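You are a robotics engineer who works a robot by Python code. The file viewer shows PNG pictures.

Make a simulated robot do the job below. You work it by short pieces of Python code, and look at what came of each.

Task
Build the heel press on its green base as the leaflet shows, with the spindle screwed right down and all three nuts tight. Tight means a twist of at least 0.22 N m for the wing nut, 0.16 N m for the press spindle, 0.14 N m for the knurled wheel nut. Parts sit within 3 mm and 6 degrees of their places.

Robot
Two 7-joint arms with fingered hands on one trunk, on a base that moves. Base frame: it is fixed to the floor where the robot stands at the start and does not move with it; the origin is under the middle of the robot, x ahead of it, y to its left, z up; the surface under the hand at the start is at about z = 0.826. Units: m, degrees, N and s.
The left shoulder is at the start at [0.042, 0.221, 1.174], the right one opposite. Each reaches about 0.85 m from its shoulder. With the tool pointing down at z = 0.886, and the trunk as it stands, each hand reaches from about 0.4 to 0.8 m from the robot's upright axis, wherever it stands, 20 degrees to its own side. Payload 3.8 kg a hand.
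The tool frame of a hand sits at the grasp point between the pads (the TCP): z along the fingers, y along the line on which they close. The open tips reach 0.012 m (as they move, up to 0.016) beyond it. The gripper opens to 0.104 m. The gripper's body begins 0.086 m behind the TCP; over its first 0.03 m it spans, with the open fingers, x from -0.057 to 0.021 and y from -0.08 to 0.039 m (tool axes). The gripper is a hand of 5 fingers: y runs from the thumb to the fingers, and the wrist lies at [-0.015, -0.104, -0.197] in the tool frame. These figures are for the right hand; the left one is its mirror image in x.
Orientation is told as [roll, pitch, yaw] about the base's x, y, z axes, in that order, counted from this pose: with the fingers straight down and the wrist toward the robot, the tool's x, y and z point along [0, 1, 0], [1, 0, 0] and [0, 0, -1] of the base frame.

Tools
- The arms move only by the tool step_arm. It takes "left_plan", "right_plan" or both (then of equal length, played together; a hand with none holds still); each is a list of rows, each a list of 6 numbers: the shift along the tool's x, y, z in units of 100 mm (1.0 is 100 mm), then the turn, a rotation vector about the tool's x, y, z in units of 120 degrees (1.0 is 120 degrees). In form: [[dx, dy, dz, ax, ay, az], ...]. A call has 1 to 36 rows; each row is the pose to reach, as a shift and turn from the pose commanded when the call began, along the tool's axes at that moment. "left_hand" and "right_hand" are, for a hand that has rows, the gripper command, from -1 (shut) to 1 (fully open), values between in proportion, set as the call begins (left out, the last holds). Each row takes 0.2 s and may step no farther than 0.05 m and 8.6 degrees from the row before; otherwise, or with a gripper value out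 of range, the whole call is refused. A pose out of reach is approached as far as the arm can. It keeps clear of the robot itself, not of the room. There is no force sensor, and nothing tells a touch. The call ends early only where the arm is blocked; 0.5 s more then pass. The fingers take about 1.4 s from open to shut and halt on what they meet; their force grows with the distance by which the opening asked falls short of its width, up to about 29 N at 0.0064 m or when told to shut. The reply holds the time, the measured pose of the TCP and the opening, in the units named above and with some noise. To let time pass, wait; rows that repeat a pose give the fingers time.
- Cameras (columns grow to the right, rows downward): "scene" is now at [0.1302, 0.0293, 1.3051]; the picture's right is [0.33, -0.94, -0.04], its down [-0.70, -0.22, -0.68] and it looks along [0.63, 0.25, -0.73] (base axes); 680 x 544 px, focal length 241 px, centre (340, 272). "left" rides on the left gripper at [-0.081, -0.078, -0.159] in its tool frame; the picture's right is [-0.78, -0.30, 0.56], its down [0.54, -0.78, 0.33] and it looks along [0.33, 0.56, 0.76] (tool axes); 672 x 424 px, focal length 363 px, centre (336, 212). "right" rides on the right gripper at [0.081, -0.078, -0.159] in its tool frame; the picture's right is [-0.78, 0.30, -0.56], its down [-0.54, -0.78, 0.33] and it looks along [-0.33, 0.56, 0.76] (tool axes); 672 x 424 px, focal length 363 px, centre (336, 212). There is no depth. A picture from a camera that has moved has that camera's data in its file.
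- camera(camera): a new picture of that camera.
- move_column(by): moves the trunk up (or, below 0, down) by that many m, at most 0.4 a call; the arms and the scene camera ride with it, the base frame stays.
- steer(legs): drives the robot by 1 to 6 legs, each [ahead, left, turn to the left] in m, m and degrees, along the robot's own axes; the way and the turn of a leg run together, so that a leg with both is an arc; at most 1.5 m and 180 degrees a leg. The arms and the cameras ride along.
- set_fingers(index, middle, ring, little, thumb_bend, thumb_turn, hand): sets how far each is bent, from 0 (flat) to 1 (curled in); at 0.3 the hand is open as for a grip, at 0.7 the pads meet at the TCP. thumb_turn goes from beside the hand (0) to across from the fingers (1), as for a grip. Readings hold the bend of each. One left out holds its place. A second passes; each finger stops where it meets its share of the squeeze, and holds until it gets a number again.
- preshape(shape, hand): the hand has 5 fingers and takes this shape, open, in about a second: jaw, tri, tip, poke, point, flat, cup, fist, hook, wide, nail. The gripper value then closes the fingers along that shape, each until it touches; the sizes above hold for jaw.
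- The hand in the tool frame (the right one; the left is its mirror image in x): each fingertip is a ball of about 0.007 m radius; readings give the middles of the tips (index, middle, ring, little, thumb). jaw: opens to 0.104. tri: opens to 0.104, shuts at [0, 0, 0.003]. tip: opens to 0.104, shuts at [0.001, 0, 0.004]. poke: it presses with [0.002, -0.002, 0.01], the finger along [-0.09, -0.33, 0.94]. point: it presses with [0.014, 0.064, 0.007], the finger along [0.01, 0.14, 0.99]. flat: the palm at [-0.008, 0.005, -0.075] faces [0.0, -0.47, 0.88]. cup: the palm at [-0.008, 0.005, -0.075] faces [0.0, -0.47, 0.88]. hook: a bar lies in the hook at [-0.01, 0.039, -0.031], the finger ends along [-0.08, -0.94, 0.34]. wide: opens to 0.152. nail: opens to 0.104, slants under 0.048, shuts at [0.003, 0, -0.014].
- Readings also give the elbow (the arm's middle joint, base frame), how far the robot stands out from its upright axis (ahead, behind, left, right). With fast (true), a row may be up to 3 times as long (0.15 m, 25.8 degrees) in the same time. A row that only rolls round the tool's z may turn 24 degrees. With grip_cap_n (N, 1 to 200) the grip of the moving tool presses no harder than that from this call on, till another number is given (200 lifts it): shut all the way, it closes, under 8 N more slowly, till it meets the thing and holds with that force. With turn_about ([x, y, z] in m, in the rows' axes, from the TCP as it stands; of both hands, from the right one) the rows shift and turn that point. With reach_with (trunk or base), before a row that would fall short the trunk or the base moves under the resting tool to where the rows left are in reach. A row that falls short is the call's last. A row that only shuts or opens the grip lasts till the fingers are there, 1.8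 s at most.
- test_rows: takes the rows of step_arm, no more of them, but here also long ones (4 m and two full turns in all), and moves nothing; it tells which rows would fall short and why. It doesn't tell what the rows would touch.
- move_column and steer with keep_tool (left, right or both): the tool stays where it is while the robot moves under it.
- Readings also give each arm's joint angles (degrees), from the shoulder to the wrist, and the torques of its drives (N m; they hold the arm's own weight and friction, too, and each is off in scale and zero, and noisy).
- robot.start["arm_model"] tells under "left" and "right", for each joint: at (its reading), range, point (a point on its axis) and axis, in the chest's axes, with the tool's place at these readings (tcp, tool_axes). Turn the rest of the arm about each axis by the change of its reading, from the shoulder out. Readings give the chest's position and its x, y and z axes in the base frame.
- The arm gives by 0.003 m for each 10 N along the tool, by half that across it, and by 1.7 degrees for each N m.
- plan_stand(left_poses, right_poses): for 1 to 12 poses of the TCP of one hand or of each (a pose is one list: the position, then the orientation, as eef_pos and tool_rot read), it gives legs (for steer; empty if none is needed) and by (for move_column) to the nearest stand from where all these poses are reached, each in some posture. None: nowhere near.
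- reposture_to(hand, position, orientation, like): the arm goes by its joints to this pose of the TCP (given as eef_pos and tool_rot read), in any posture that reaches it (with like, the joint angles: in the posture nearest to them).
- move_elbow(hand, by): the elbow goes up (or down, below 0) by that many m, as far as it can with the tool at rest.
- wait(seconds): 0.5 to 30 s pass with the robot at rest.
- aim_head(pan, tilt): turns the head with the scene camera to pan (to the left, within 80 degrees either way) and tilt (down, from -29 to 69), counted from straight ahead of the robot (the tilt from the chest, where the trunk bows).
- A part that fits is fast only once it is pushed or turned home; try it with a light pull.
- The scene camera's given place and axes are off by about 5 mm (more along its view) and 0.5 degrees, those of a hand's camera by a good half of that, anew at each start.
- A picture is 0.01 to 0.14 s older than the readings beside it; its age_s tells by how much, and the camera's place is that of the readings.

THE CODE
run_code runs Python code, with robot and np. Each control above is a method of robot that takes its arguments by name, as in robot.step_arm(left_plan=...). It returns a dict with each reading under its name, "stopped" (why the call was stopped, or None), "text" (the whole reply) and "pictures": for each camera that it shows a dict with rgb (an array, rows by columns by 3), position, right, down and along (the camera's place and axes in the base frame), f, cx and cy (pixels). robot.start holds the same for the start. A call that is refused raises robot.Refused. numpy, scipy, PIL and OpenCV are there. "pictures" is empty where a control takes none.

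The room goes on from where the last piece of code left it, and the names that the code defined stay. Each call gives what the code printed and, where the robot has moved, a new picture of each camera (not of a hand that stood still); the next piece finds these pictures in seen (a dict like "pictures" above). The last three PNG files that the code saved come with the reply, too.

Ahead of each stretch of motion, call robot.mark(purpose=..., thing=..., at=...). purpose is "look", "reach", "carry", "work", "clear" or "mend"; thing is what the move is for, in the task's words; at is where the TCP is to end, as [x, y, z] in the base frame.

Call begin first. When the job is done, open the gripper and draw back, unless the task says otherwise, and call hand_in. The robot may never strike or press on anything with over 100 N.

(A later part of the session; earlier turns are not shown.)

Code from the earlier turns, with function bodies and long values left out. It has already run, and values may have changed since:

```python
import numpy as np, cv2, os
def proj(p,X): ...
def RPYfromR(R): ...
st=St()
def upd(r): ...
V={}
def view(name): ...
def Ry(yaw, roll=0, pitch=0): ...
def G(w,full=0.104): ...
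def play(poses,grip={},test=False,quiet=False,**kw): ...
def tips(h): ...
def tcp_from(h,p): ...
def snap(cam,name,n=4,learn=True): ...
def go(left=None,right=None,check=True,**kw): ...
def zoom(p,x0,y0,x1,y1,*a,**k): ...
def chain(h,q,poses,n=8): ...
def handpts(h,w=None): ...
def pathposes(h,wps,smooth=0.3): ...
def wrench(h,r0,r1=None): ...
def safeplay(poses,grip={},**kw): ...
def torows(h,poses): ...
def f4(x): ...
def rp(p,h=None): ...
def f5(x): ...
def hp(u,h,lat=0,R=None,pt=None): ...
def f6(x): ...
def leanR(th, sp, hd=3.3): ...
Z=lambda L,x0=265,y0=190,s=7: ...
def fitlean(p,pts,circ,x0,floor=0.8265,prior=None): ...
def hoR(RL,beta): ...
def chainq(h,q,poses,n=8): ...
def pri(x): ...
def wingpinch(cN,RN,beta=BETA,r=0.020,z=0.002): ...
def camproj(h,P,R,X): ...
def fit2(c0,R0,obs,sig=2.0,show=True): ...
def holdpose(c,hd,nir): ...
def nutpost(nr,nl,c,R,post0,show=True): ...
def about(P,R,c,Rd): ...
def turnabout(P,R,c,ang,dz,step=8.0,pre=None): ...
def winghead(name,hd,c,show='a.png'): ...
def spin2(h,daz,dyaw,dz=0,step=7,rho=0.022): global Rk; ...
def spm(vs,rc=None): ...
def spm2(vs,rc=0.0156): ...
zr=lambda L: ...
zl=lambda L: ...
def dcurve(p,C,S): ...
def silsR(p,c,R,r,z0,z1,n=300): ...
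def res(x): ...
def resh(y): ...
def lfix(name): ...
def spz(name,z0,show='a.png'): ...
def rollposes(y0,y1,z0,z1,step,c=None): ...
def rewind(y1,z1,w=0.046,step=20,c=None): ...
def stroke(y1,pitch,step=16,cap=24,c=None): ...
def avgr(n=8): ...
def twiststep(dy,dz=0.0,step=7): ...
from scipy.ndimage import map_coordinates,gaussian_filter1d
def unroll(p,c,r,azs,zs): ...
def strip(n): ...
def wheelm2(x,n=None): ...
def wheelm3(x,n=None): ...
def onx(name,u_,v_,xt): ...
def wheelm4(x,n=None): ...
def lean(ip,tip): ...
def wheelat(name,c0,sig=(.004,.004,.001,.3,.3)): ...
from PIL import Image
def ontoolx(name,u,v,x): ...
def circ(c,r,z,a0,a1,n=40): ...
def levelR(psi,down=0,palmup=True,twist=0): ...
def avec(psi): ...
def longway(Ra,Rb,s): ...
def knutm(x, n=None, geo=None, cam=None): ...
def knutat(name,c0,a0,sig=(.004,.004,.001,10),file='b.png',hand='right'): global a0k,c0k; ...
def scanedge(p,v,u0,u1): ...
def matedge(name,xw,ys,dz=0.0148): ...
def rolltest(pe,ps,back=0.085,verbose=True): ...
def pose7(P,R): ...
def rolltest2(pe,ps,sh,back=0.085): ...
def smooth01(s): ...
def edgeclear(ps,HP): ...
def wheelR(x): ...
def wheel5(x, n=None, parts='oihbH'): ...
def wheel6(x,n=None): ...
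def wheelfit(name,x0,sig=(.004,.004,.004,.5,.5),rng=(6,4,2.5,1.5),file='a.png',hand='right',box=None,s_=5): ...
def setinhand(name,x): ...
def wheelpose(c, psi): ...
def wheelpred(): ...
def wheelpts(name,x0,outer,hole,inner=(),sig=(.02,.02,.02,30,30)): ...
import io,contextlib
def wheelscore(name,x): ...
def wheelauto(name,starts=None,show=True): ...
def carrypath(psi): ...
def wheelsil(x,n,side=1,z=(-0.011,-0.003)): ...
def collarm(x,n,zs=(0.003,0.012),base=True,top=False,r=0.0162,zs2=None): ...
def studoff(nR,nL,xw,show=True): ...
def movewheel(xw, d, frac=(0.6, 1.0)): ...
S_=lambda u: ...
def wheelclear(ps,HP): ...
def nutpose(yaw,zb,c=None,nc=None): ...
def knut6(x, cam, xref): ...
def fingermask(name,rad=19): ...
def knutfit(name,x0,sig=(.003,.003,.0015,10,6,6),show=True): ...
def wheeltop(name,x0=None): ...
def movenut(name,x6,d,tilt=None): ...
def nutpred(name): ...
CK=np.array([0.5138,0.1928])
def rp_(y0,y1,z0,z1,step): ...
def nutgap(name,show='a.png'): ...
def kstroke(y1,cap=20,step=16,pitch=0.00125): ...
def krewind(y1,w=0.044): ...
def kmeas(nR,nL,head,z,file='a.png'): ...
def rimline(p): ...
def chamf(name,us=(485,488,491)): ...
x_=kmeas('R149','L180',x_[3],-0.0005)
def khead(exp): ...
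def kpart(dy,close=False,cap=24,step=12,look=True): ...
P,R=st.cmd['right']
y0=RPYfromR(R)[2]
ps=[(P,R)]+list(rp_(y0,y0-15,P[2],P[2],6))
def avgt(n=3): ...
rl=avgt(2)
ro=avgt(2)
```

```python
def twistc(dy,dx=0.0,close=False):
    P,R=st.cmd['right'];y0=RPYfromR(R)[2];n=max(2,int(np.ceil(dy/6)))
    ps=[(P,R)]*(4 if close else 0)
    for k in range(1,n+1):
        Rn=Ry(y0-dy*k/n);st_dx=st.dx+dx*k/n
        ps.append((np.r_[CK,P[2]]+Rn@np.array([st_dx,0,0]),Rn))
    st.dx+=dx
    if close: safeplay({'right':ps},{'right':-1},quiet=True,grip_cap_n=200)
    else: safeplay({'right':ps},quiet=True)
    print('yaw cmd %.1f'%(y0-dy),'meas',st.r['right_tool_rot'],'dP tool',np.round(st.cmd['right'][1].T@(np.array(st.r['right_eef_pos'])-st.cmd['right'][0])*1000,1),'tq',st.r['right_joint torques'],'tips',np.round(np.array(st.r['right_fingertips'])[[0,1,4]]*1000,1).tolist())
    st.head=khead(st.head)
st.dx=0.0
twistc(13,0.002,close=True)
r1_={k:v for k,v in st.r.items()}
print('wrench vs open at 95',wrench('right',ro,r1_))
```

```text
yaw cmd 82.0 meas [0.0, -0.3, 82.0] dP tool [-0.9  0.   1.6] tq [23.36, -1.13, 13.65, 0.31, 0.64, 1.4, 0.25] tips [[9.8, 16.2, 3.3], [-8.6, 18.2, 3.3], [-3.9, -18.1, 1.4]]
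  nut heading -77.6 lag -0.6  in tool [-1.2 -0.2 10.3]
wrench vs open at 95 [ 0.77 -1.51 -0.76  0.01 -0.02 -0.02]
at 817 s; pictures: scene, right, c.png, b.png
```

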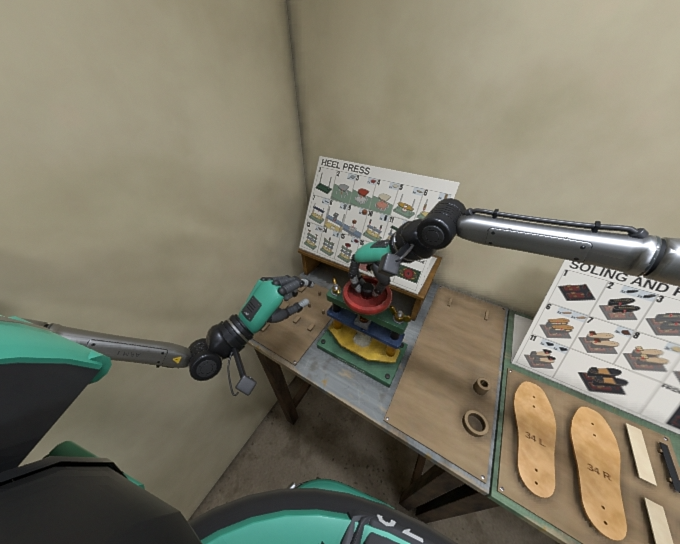

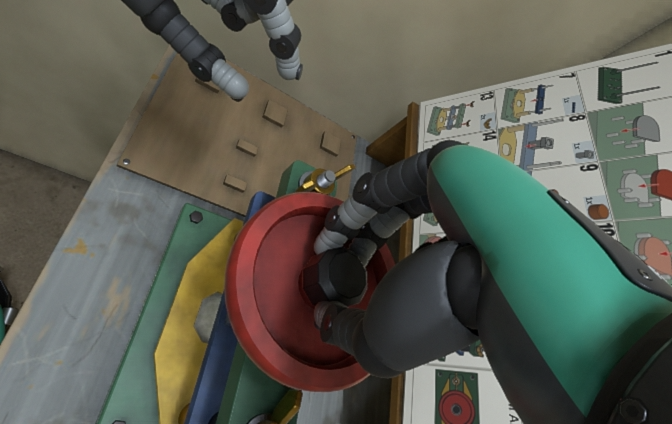

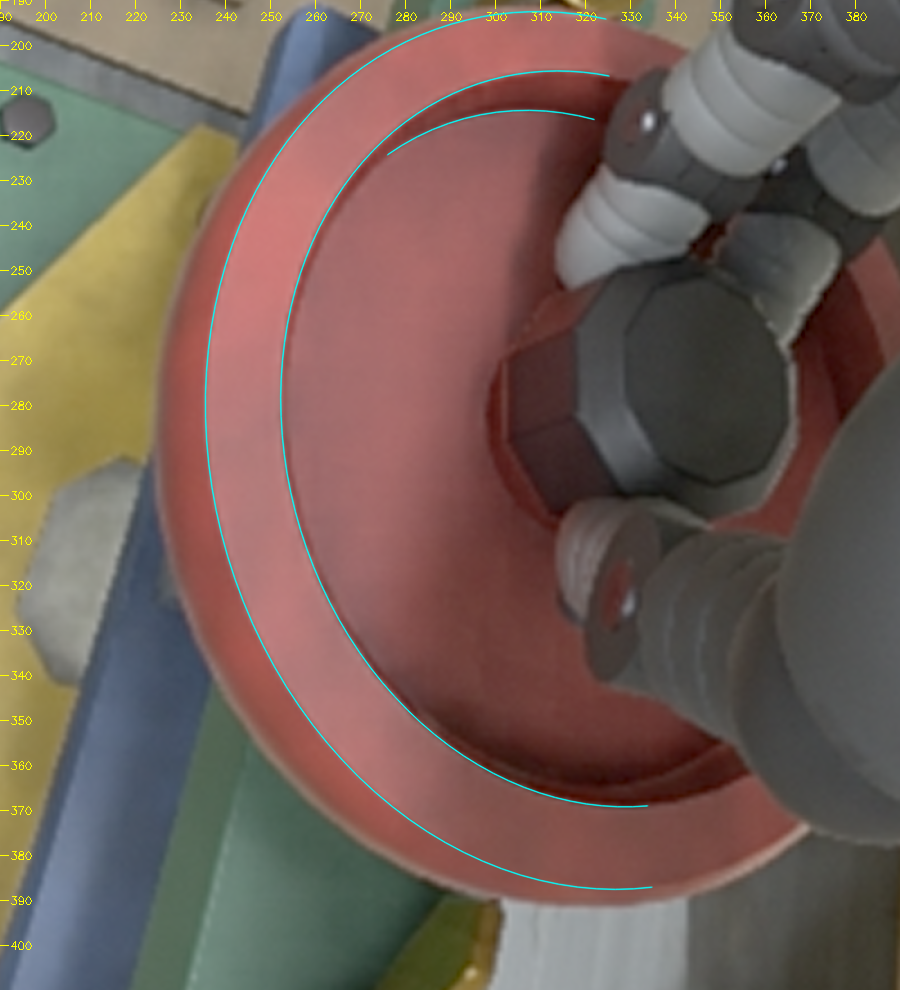

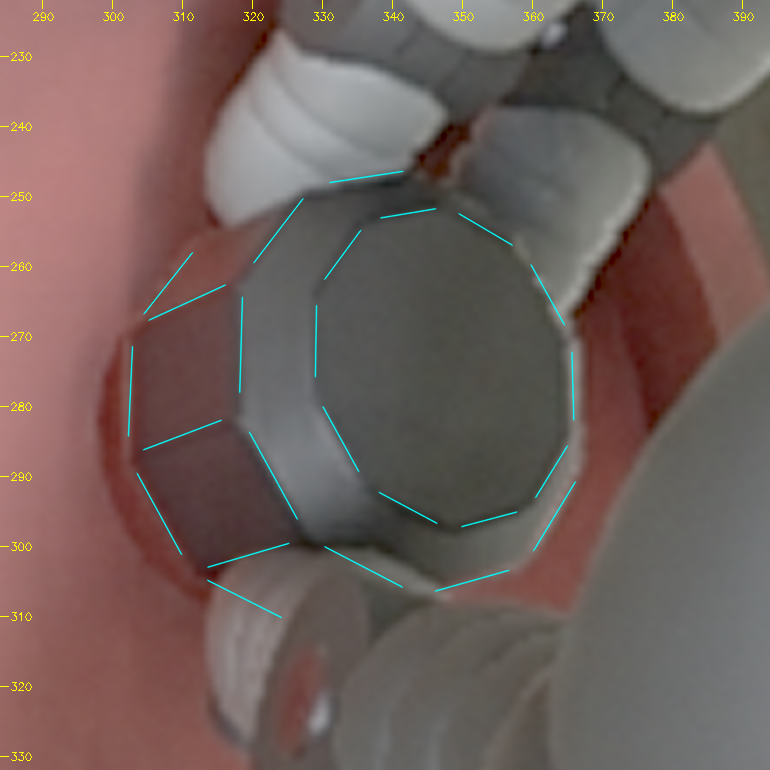

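```python
twistc(10,0.001)
r2_={k:v for k,v in st.r.items()}
print('wrench vs open at 95',wrench('right',ro,r2_),'vs previous',wrench('right',r1_,r2_))
```

```text
yaw cmd 72.0 meas [0.0, -0.4, 72.6] dP tool [ 0.  -1.4  2. ] tq [23.12, -0.31, 13.37, -0.08, 0.45, 1.48, 0.37] tips [[11.2, 14.3, 3.2], [-8.3, 18.9, 2.8], [-6.6, -16.8, 1.0]]
  nut heading -77.5 lag 0.0  in tool [-1.5 -0.4  9.5]
wrench vs open at 95 [-0.3  -2.46  0.27 -0.   -0.02  0.15] vs previous [-1.21 -1.11  1.03 -0.02  0.    0.17]
at 817 s; pictures: scene, right, c.png, b.png
```

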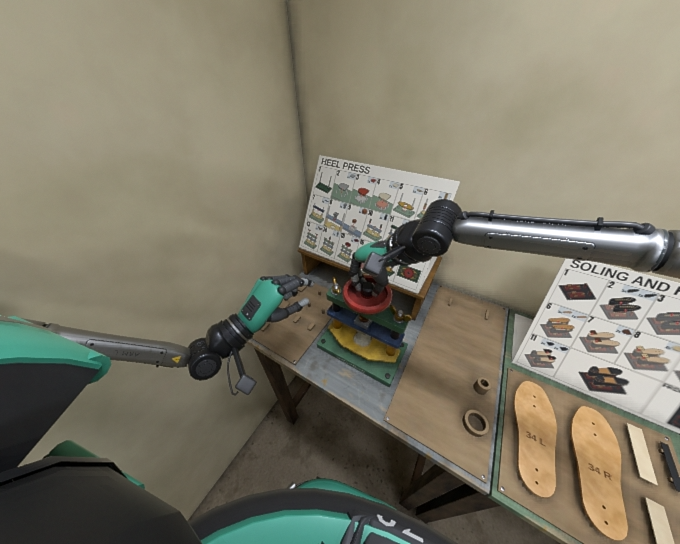

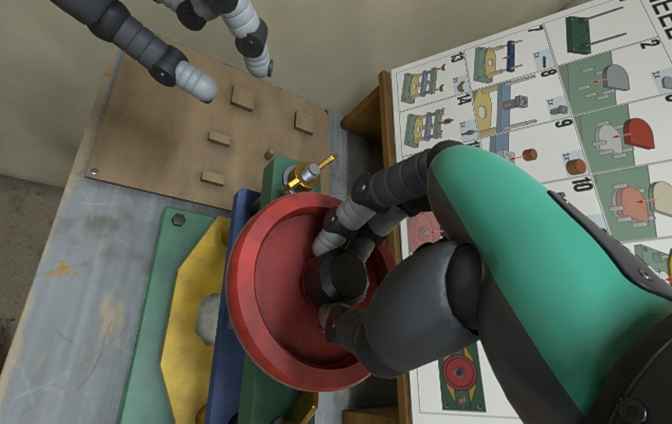

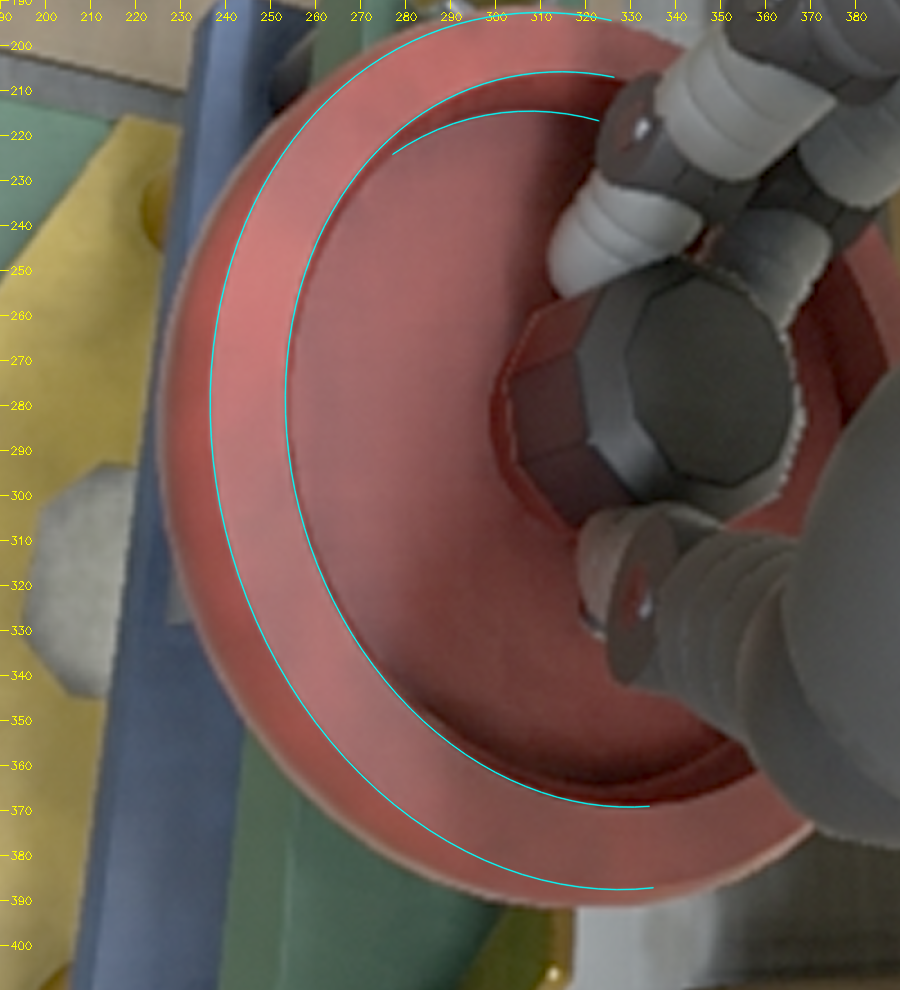

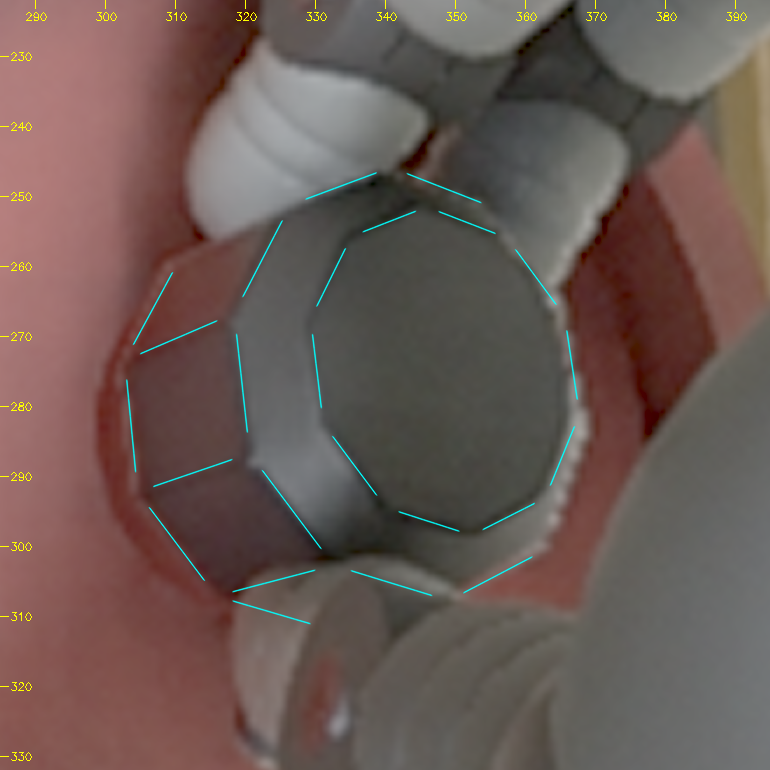

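```python
twistc(8,0.0005)
r3_=avgt(2)
print('wrench vs open at 95',wrench('right',ro,r3_),'vs first step',wrench('right',r1_,r3_))
```

```text
yaw cmd 64.0 meas [-0.2, 0.0, 64.9] dP tool [-0.8 -1.7  2. ] tq [24.36, -0.65, 14.66, 0.61, 0.23, 1.76, 0.6] tips [[11.2, 14.3, 3.2], [-8.4, 17.9, 2.6], [-8.1, -16.9, 0.5]]
  nut heading -78.1 lag -0.6  in tool [-1.3 -0.2  9.6]
mean [24.03 -0.49 14.68  0.57  0.33  1.7   0.58] sd [0.24 0.12 0.11 0.15 0.09 0.06 0.03] P [0.5106, 0.1925, 1.0591] [-0.2, 0.0, 64.9] [[12.7, 14.0, 3.2], [-9.1, 18.0, 3.0], [-8.1, -16.9, 0.5]]
wrench vs open at 95 [ 0.51 -2.9  -2.23  0.    0.02  0.34] vs first step [-0.5  -1.68 -1.44 -0.02  0.04  0.36]
at 819 s; pictures: scene, right, c.png, b.png
```

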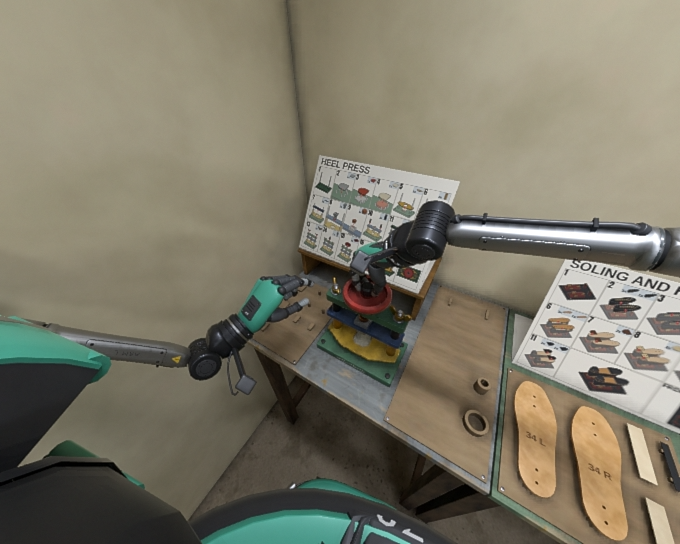

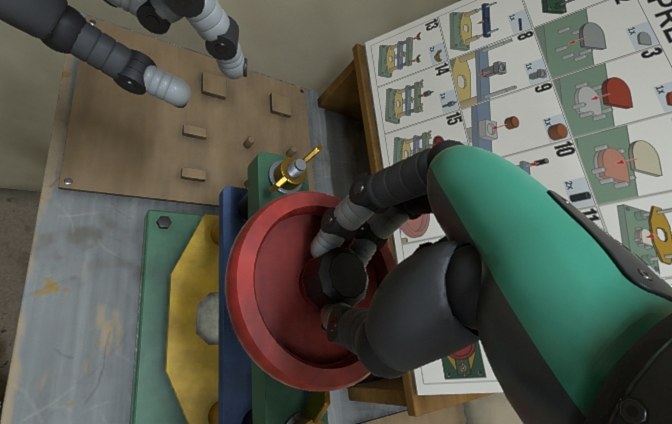

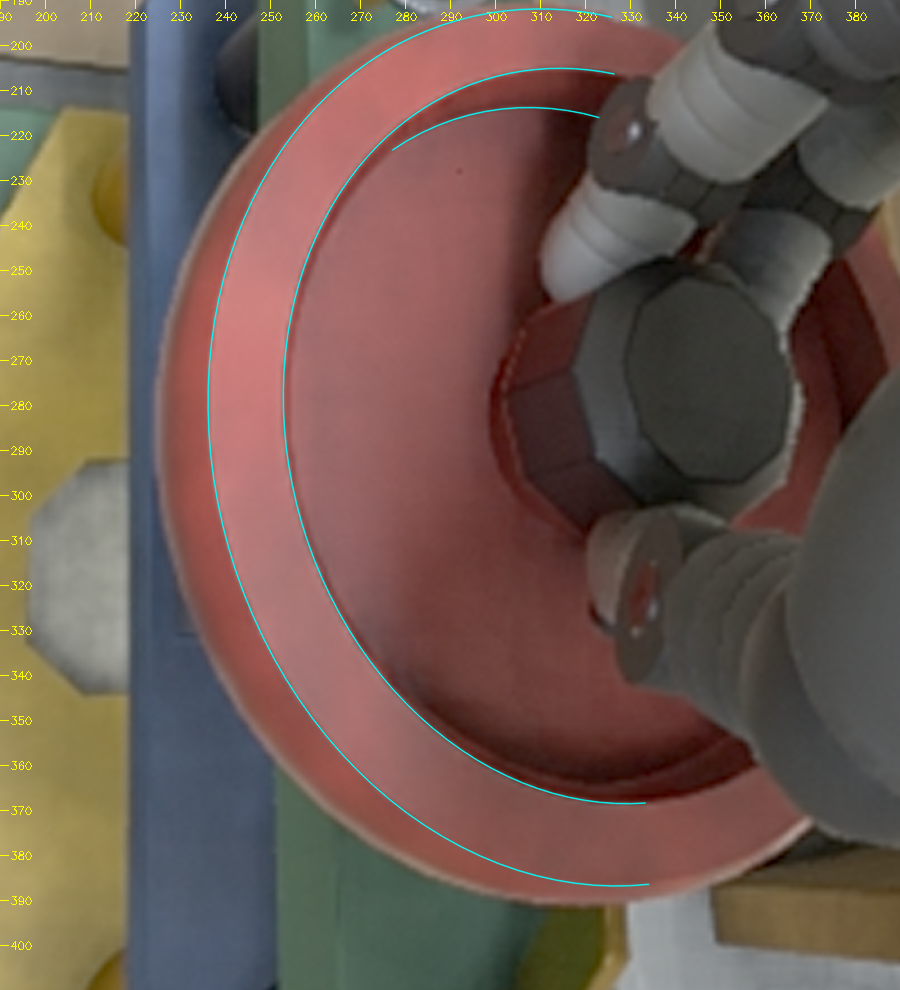

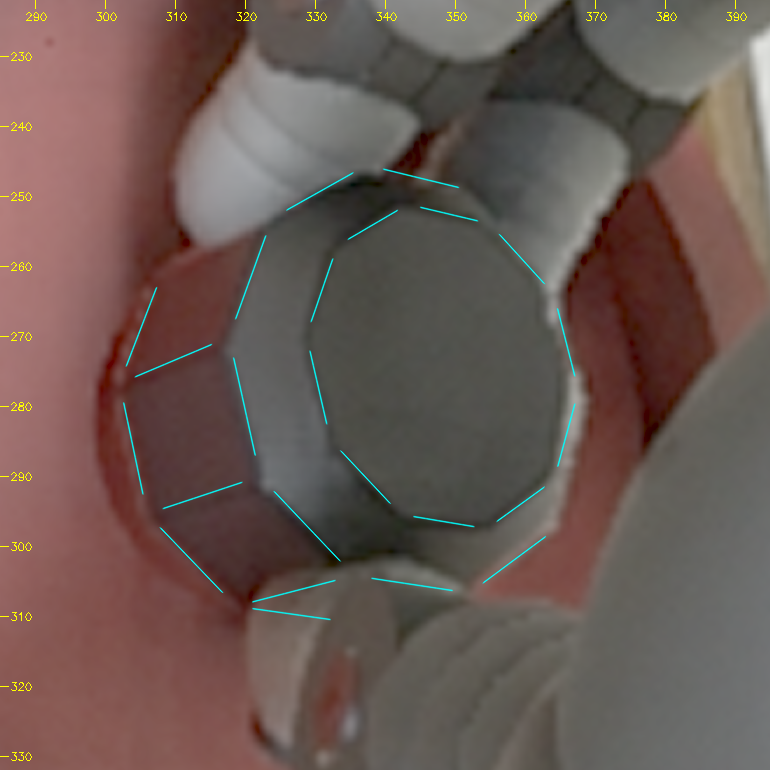

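```python
Pend=np.array([0.44,0.03,1.12])
robot.mark(purpose='clear',thing='knurled wheel nut',at=[float(v) for v in Pend])
r=play({'right':[st.cmd['right']]*3},{'right':G(0.048)},quiet=True)
ro2={k:v for k,v in st.r.items()};print(st.r['right_joint torques'],'wrench',wrench('right',ro2,r3_));tips('right')
st.head=khead(st.head)
P,R=st.cmd['right']
wps=[(P+[0,0,0.04],R,0.07),(np.array([0.47,0.11,1.125]),Ry(75),0.15,40),(Pend,Ry(85),0.12,40)]
ps_=pathposes('right',wps);print(robot.test_rows(right_plan=torows('right',ps_))['text'][:100])
HP=handpts('right',0.048);print(wheelclear(ps_,HP))
r=safeplay({'right':ps_})
pR=snap('right','R160',5);pL=snap('left','L182',6,learn=False);pS=snap('scene','S52',6)
Image.fromarray(np.clip(pR['rgb'],0,255).astype(np.uint8)).resize((1344,848),Image.LANCZOS).save('a.png')
zoom(pL,370,100,672,424,3.4,'b.png',gamma=0.6)
```

```text
[23.31, 0.73, 12.14, -0.95, -0.3, 0.9, 0.16] wrench [ 4.14 -1.19 -4.35 -0.01 -0.01  0.28]
right tri w 0.0488 bend [0.52, 0.52, 0.95, 0.96, 0.5, 1.0] tips [[0.0097, 0.0313, 0.0028], [-0.0087, 0.0308, 0.005], [-0.0252, -0.0079, -0.0544], [-0.0356, -0.0076, -0.0617], [0.0006, -0.0316, 0.003]]
  nut heading -76.6 lag 1.5  in tool [-1.8 -0.9  8.9]
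every row is in reach
right fingertips at the last pose, as now bent (base frame): [[0.433, 0.061, 1
[  0  11  24  35  44  51  57  63  72  86 100 106]
t=823.9 stopped=None
 right pos [0.4394 0.031  1.1193] rot [-0.3, -0.3, 85.0] w 0.0488 err(mm) [-0.6  1.  -0.7] (deg) [ 0.3 -0.3 -0. ]
   q [103.2, 55.9, -98.7, 130.3, 93.1, -49.5, 4.3] tq [16.12, -0.95, 10.43, -0.79, 0.29, 1.01, 0.22] elbow [0.4062, -0.403, 1.3323]
 TEXT: ["right joints allow a turn about the tool's z of: [150.0, -180.0]"]
at 824 s; pictures: scene, right, c.png, a.png, b.png
```

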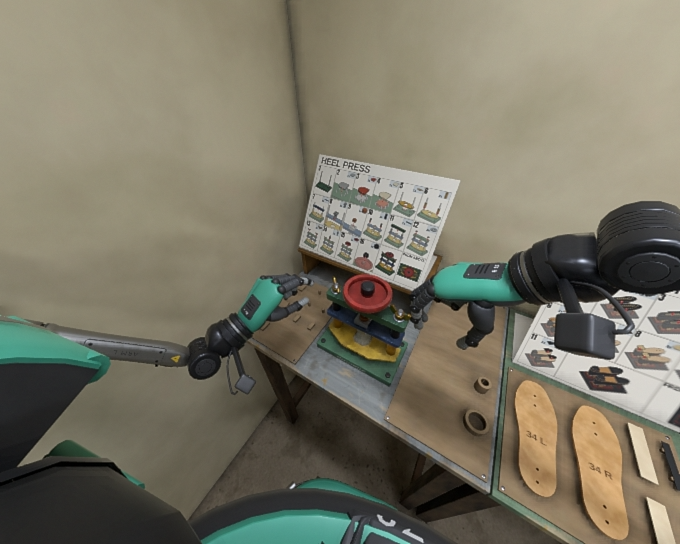

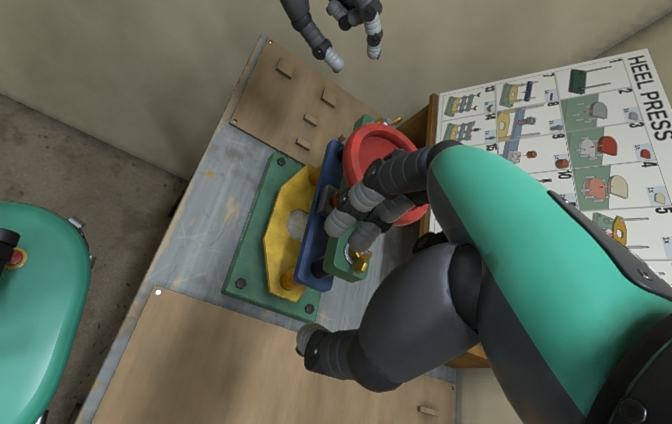

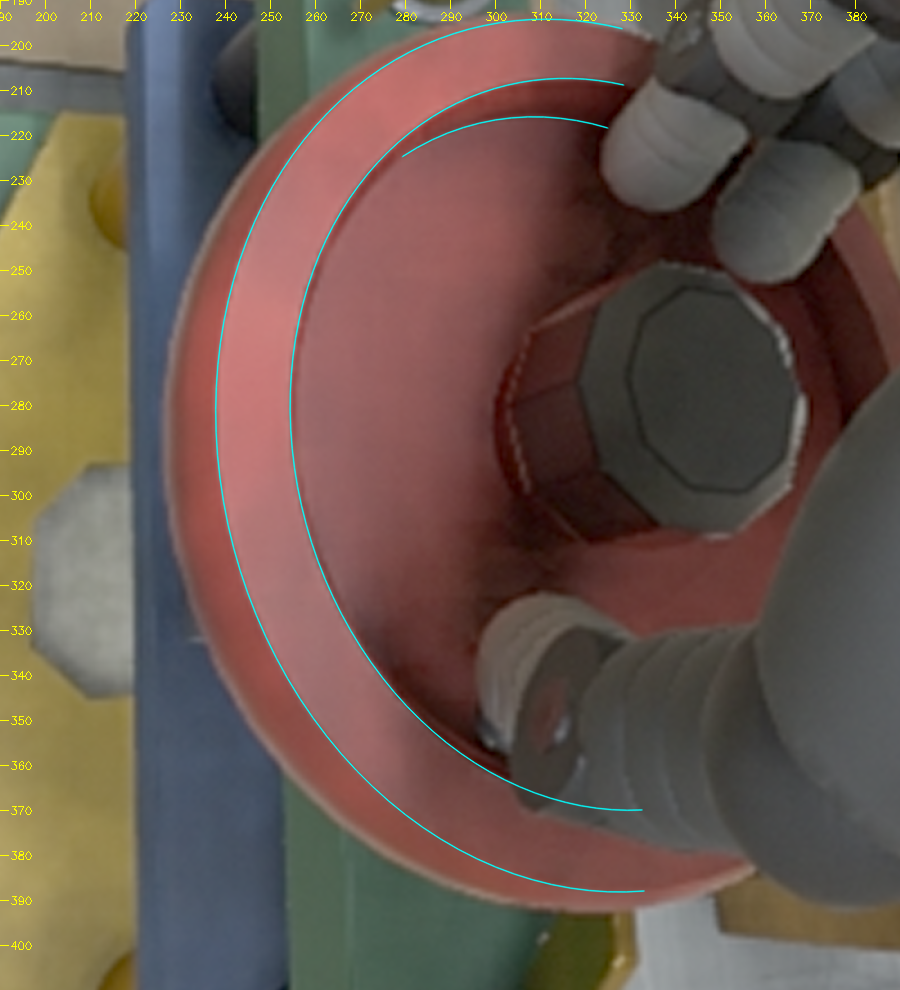

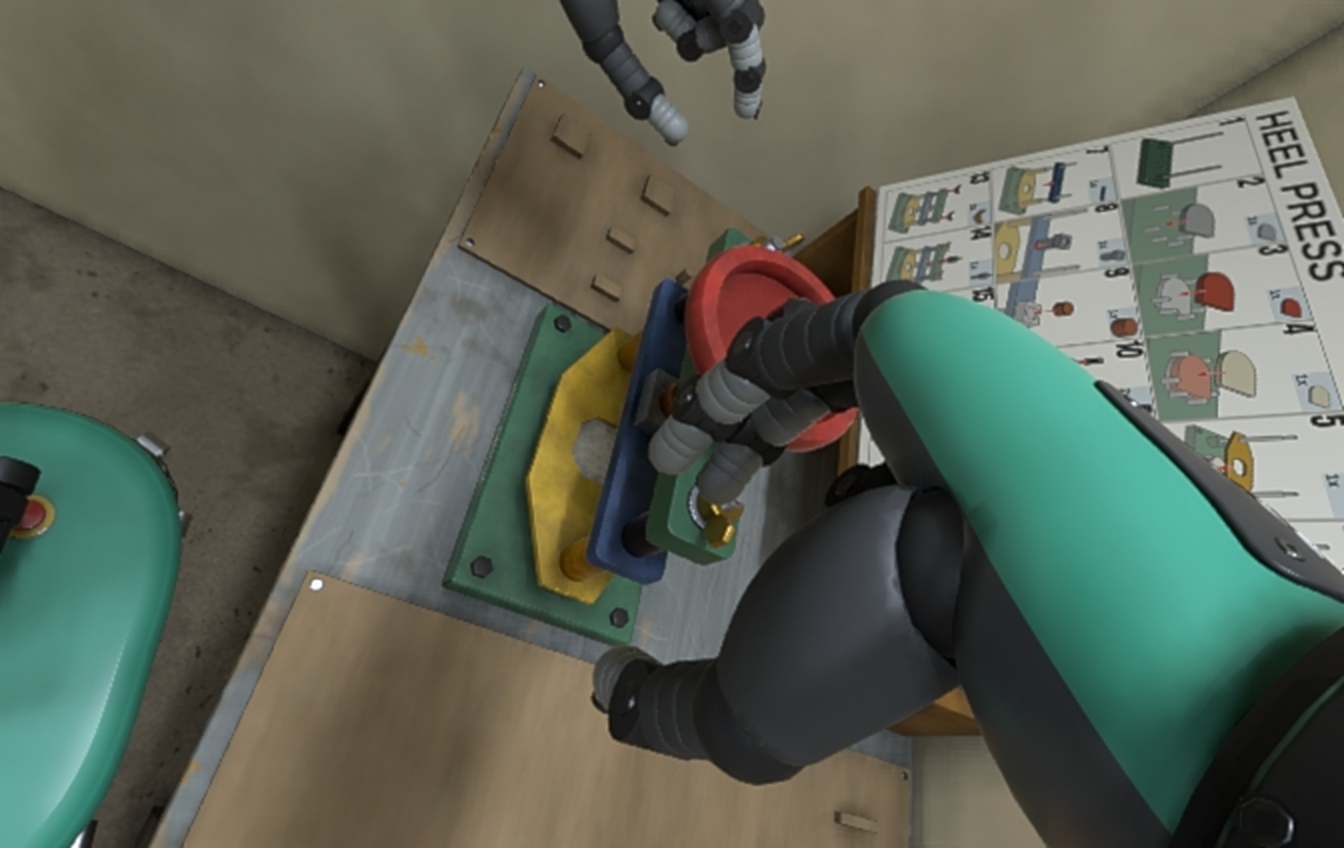

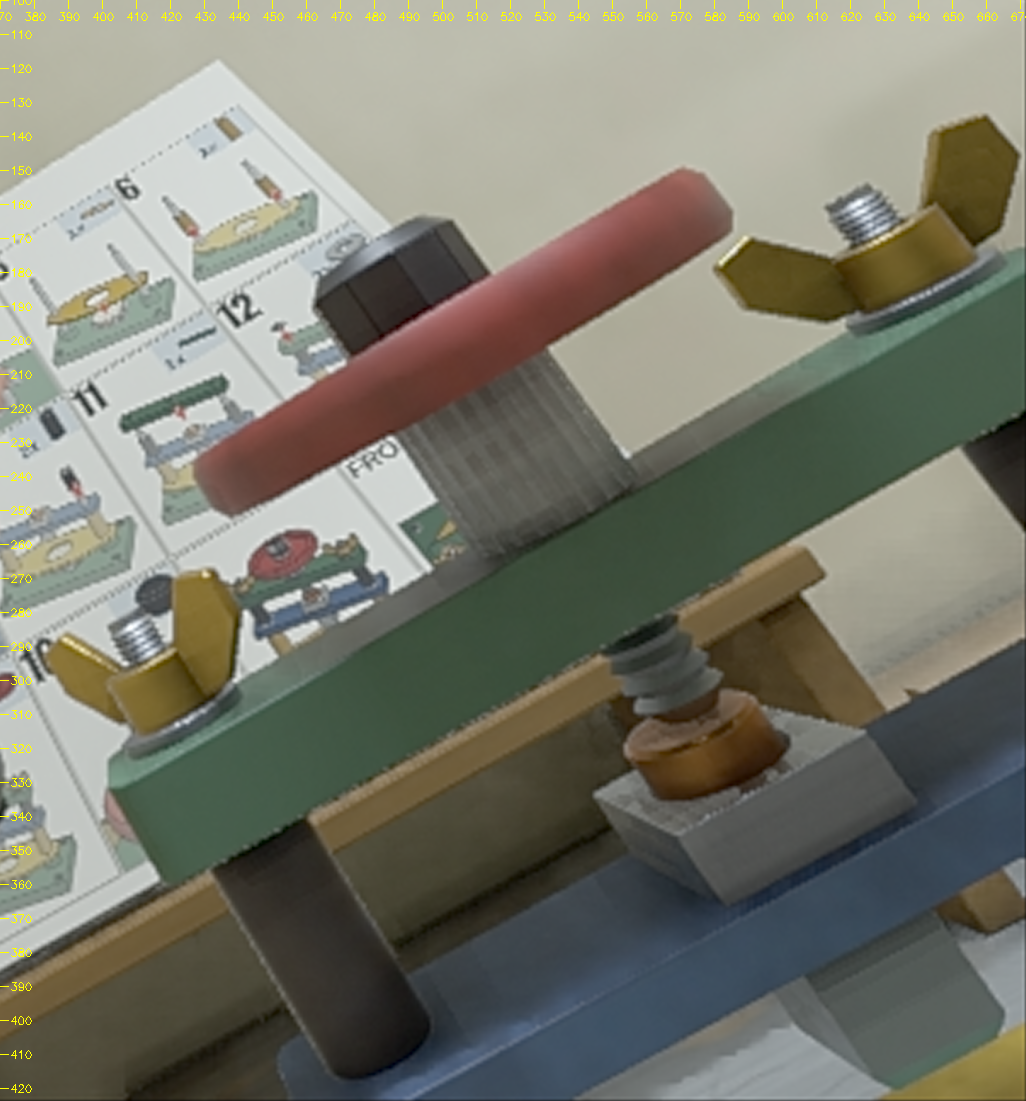

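```python
zoom(view('R142'),0,0,215,130,6,'a.png',gamma=0.9)
im=np.clip(view('R131')['rgb'],0,255).astype(np.uint8)[170:424,40:340]
Image.fromarray(im).rotate(-140,resample=Image.BICUBIC,expand=True).resize((1300,1300),Image.LANCZOS).save('b.png')
zoom(pS,290,230,450,400,6,'c.png',gamma=0.8)
```

```text
at 824 s; pictures: a.png, b.png, c.png
```

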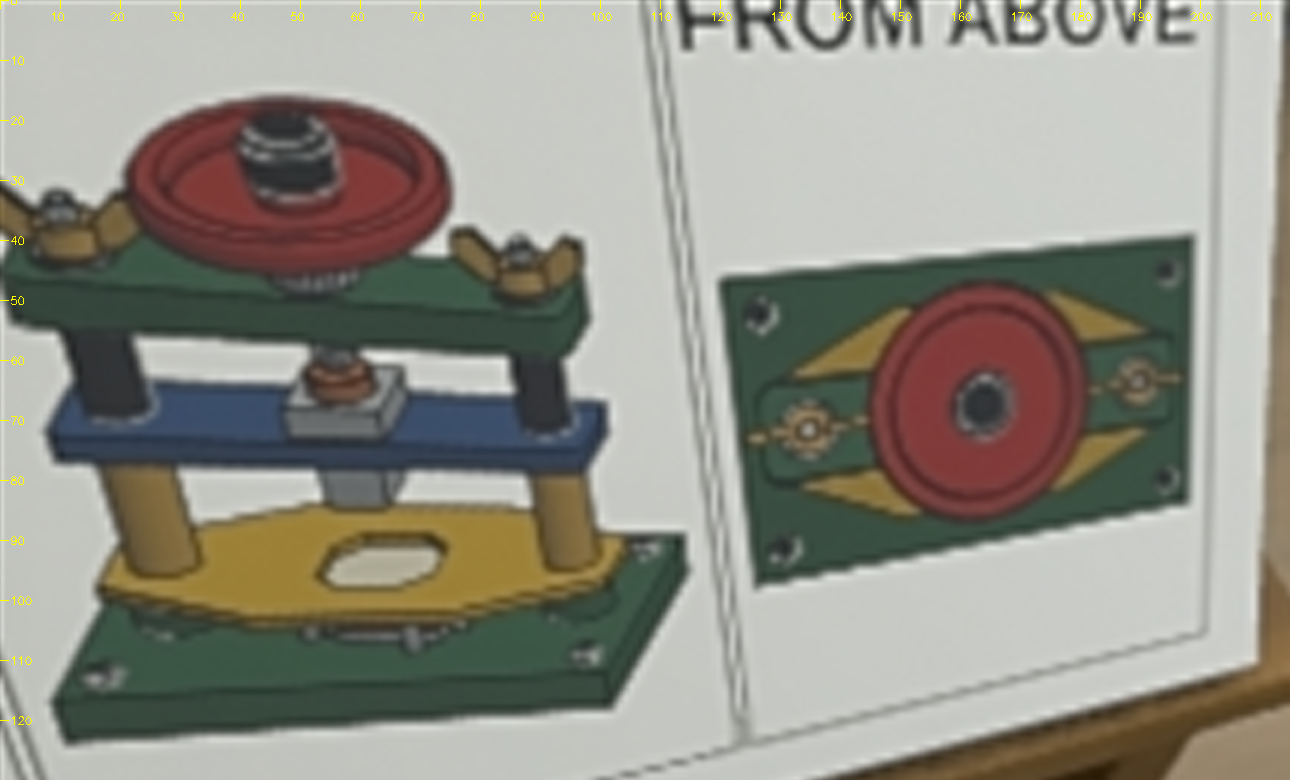

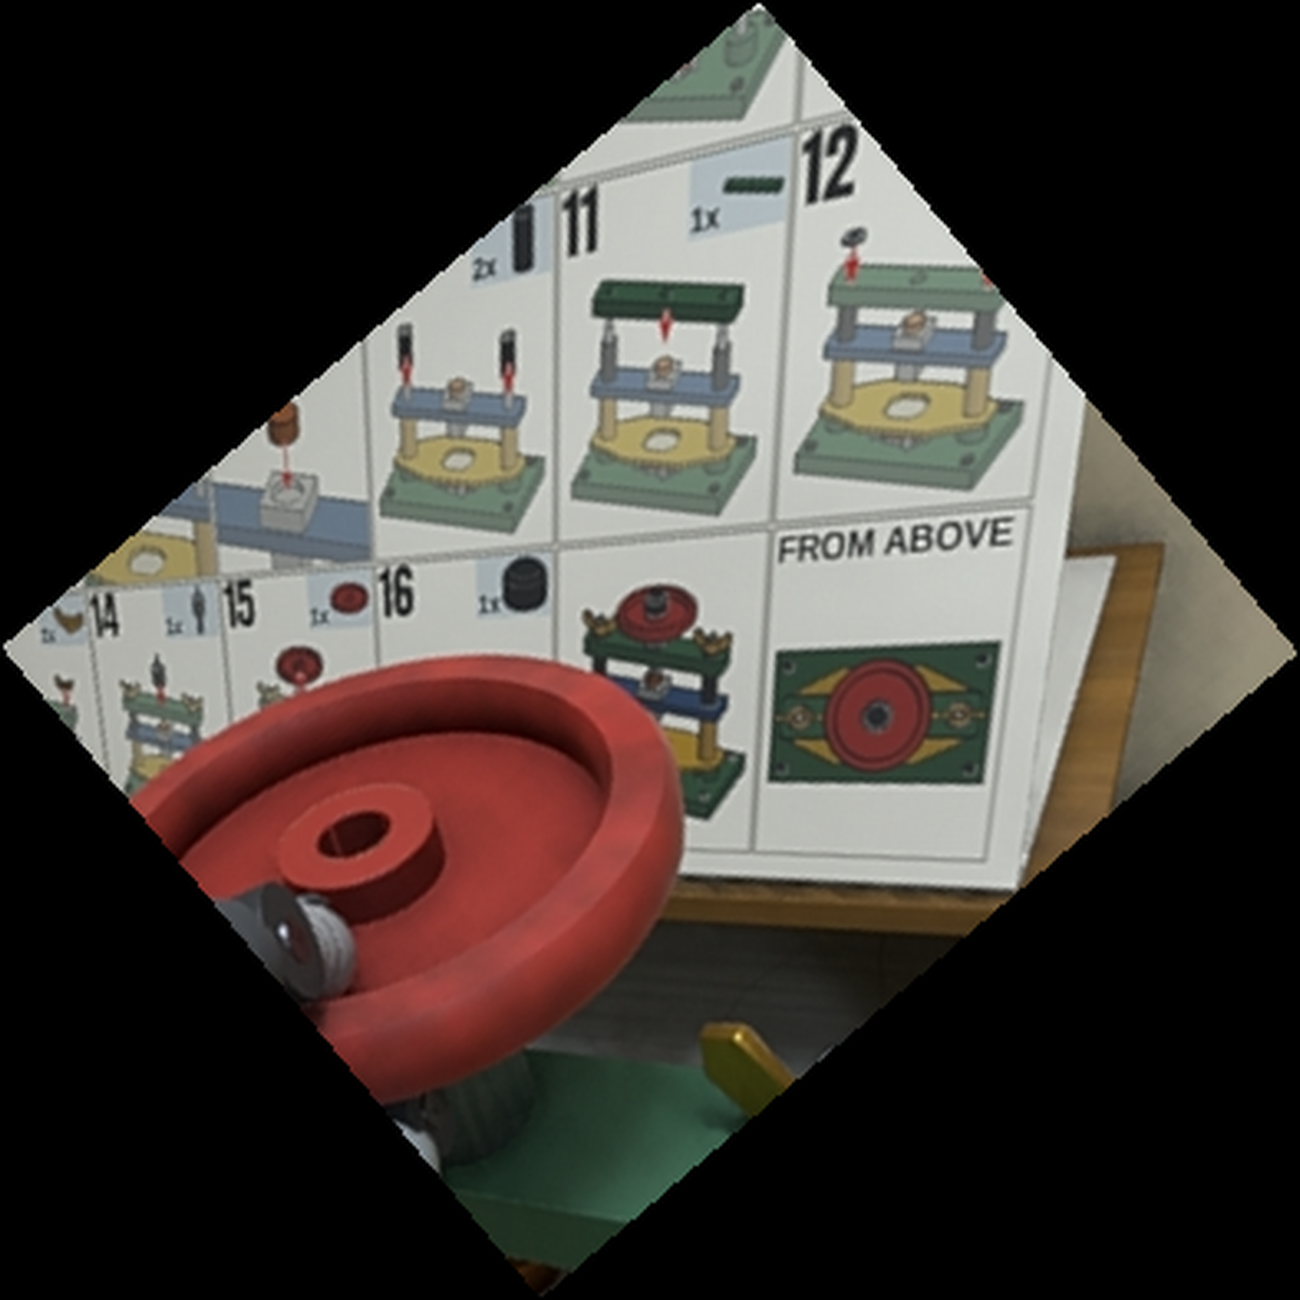

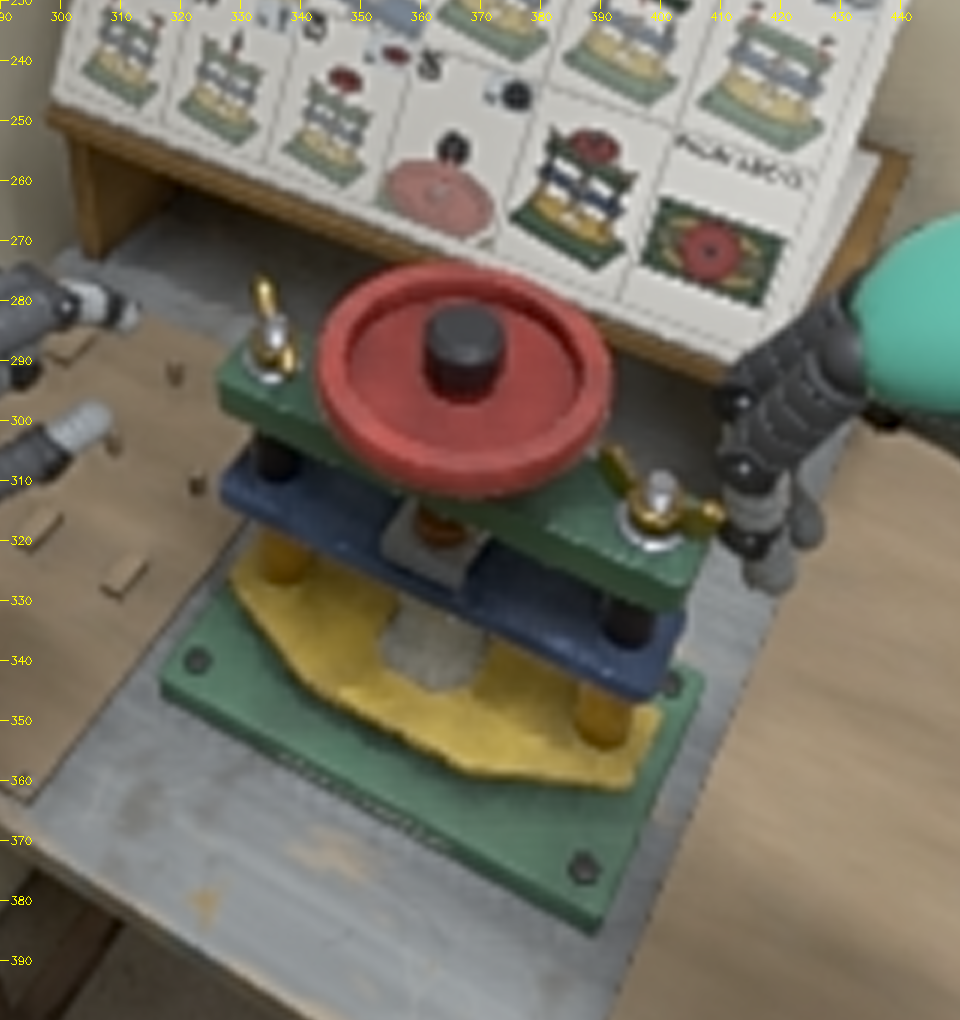

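```python
cp=np.array(st.r['chest position']);cRm=np.array(st.r['chest axes']).T
PL,RL=st.cmd['left'];PLe=PL+np.array([-0.035,-0.03,-0.02])
print('now',st.r['left_elbow'],st.r['stands out'])
chain('left',np.array(st.r['left_joint angles']),[(PL,RL),(PLe,RL)])
print(robot.test_rows(left_plan=torows('left',[(PLe,RL)]))['text'][:150])
```

```text
now [0.0253, 0.4863, 1.2668] [0.429, 0.393, 0.578, 0.509]
[0.402 0.271 1.029] [  65.   84. -126.  125. -100.  -66.  152.] e 0.0000 a 0.00 elbow [0.028 0.486 1.258]
every row is in reach
left fingertips at the last pose, as now bent (base frame): [[0.413, 0.268, 1.049], [0.359, 0.289, 1.046], [0.354, 0.306, 1.046]
at 824 s; pictures: scene
```

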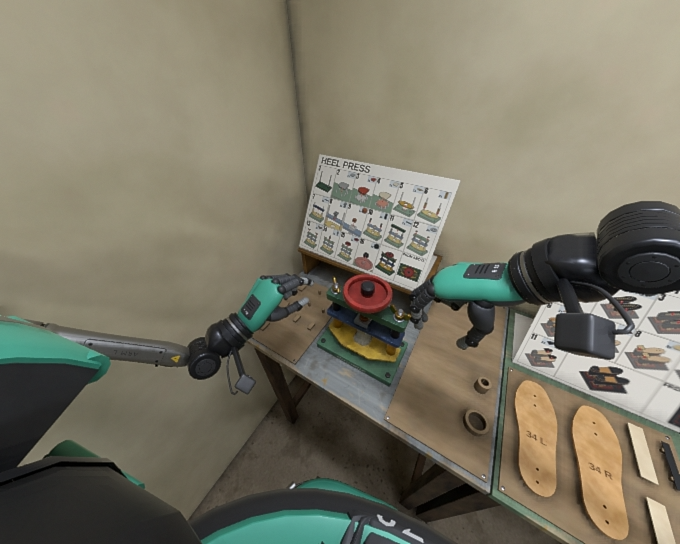

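```python
PR,RR=st.cmd['right'];PRe=PR+np.array([0.005,-0.04,-0.01])
robot.mark(purpose='clear',thing='heel press',at=[float(v) for v in PRe])
go(left=[(PLe,RL,0.05)],right=[(PRe,RR,0.05)],gl=1.0,gr=1.0)
tips('left');tips('right');print(st.r['stands out'])
pS=snap('scene','S53',6);zoom(pS,270,220,510,450,4.5,'a.png',gamma=0.8)
pL=snap('left','L183',5,learn=False);Image.fromarray(np.clip(pL['rgb'],0,255).astype(np.uint8)).resize((1344,848),Image.LANCZOS).save('b.png')
```

```text
t=825.6 stopped=None
 left pos [0.399  0.2718 1.0302] rot [-0.1, -65.9, -12.0] w 0.0953 err(mm) [-3.1  1.   0.9] (deg) [ 0. -0.  0.]
   q [64.0, 84.6, -124.7, 126.0, -100.0, -65.4, 151.8] tq [5.82, 4.0, 4.92, 3.24, -0.46, -0.94, 0.13] elbow [0.0262, 0.4862, 1.2592]
 right pos [ 0.444  -0.0106  1.1094] rot [-0.2, -0.2, 84.9] w 0.1022 err(mm) [-1.  -0.6 -0.6] (deg) [ 0.2 -0.2 -0.1]
   q [104.2, 64.7, -101.2, 133.4, 96.1, -49.5, -3.1] tq [14.49, -0.93, 9.71, -0.49, 0.1, 1.26, 0.21] elbow [0.3793, -0.4333, 1.3217]
 TEXT: ["left joints allow a turn about the tool's z of: [70.0, -70.0]", "right joints allow a turn about the tool's z of: [40.0, -190.0]"]
left tip w 0.0953 bend [0.31, 0.93, 0.95, 0.96, 0.32, 0.97] tips [[0.0, 0.0581, 0.0025], [0.0091, -0.0043, -0.0468], [0.025, -0.0069, -0.0546], [0.0359, -0.0087, -0.0619], [-0.0004, -0.0597, 0.0025]]
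right tri w 0.1022 bend [0.3, 0.3, 0.95, 0.96, 0.3, 0.98] tips [[0.009, 0.0593, 0.0026], [-0.0089, 0.0589, 0.0038], [-0.0252, -0.0079, -0.0544], [-0.0356, -0.0076, -0.0617], [0.0002, -0.0595, 0.0024]]
[0.403, 0.393, 0.579, 0.538]
at 828 s; pictures: scene, right, left, a.png, b.png
```

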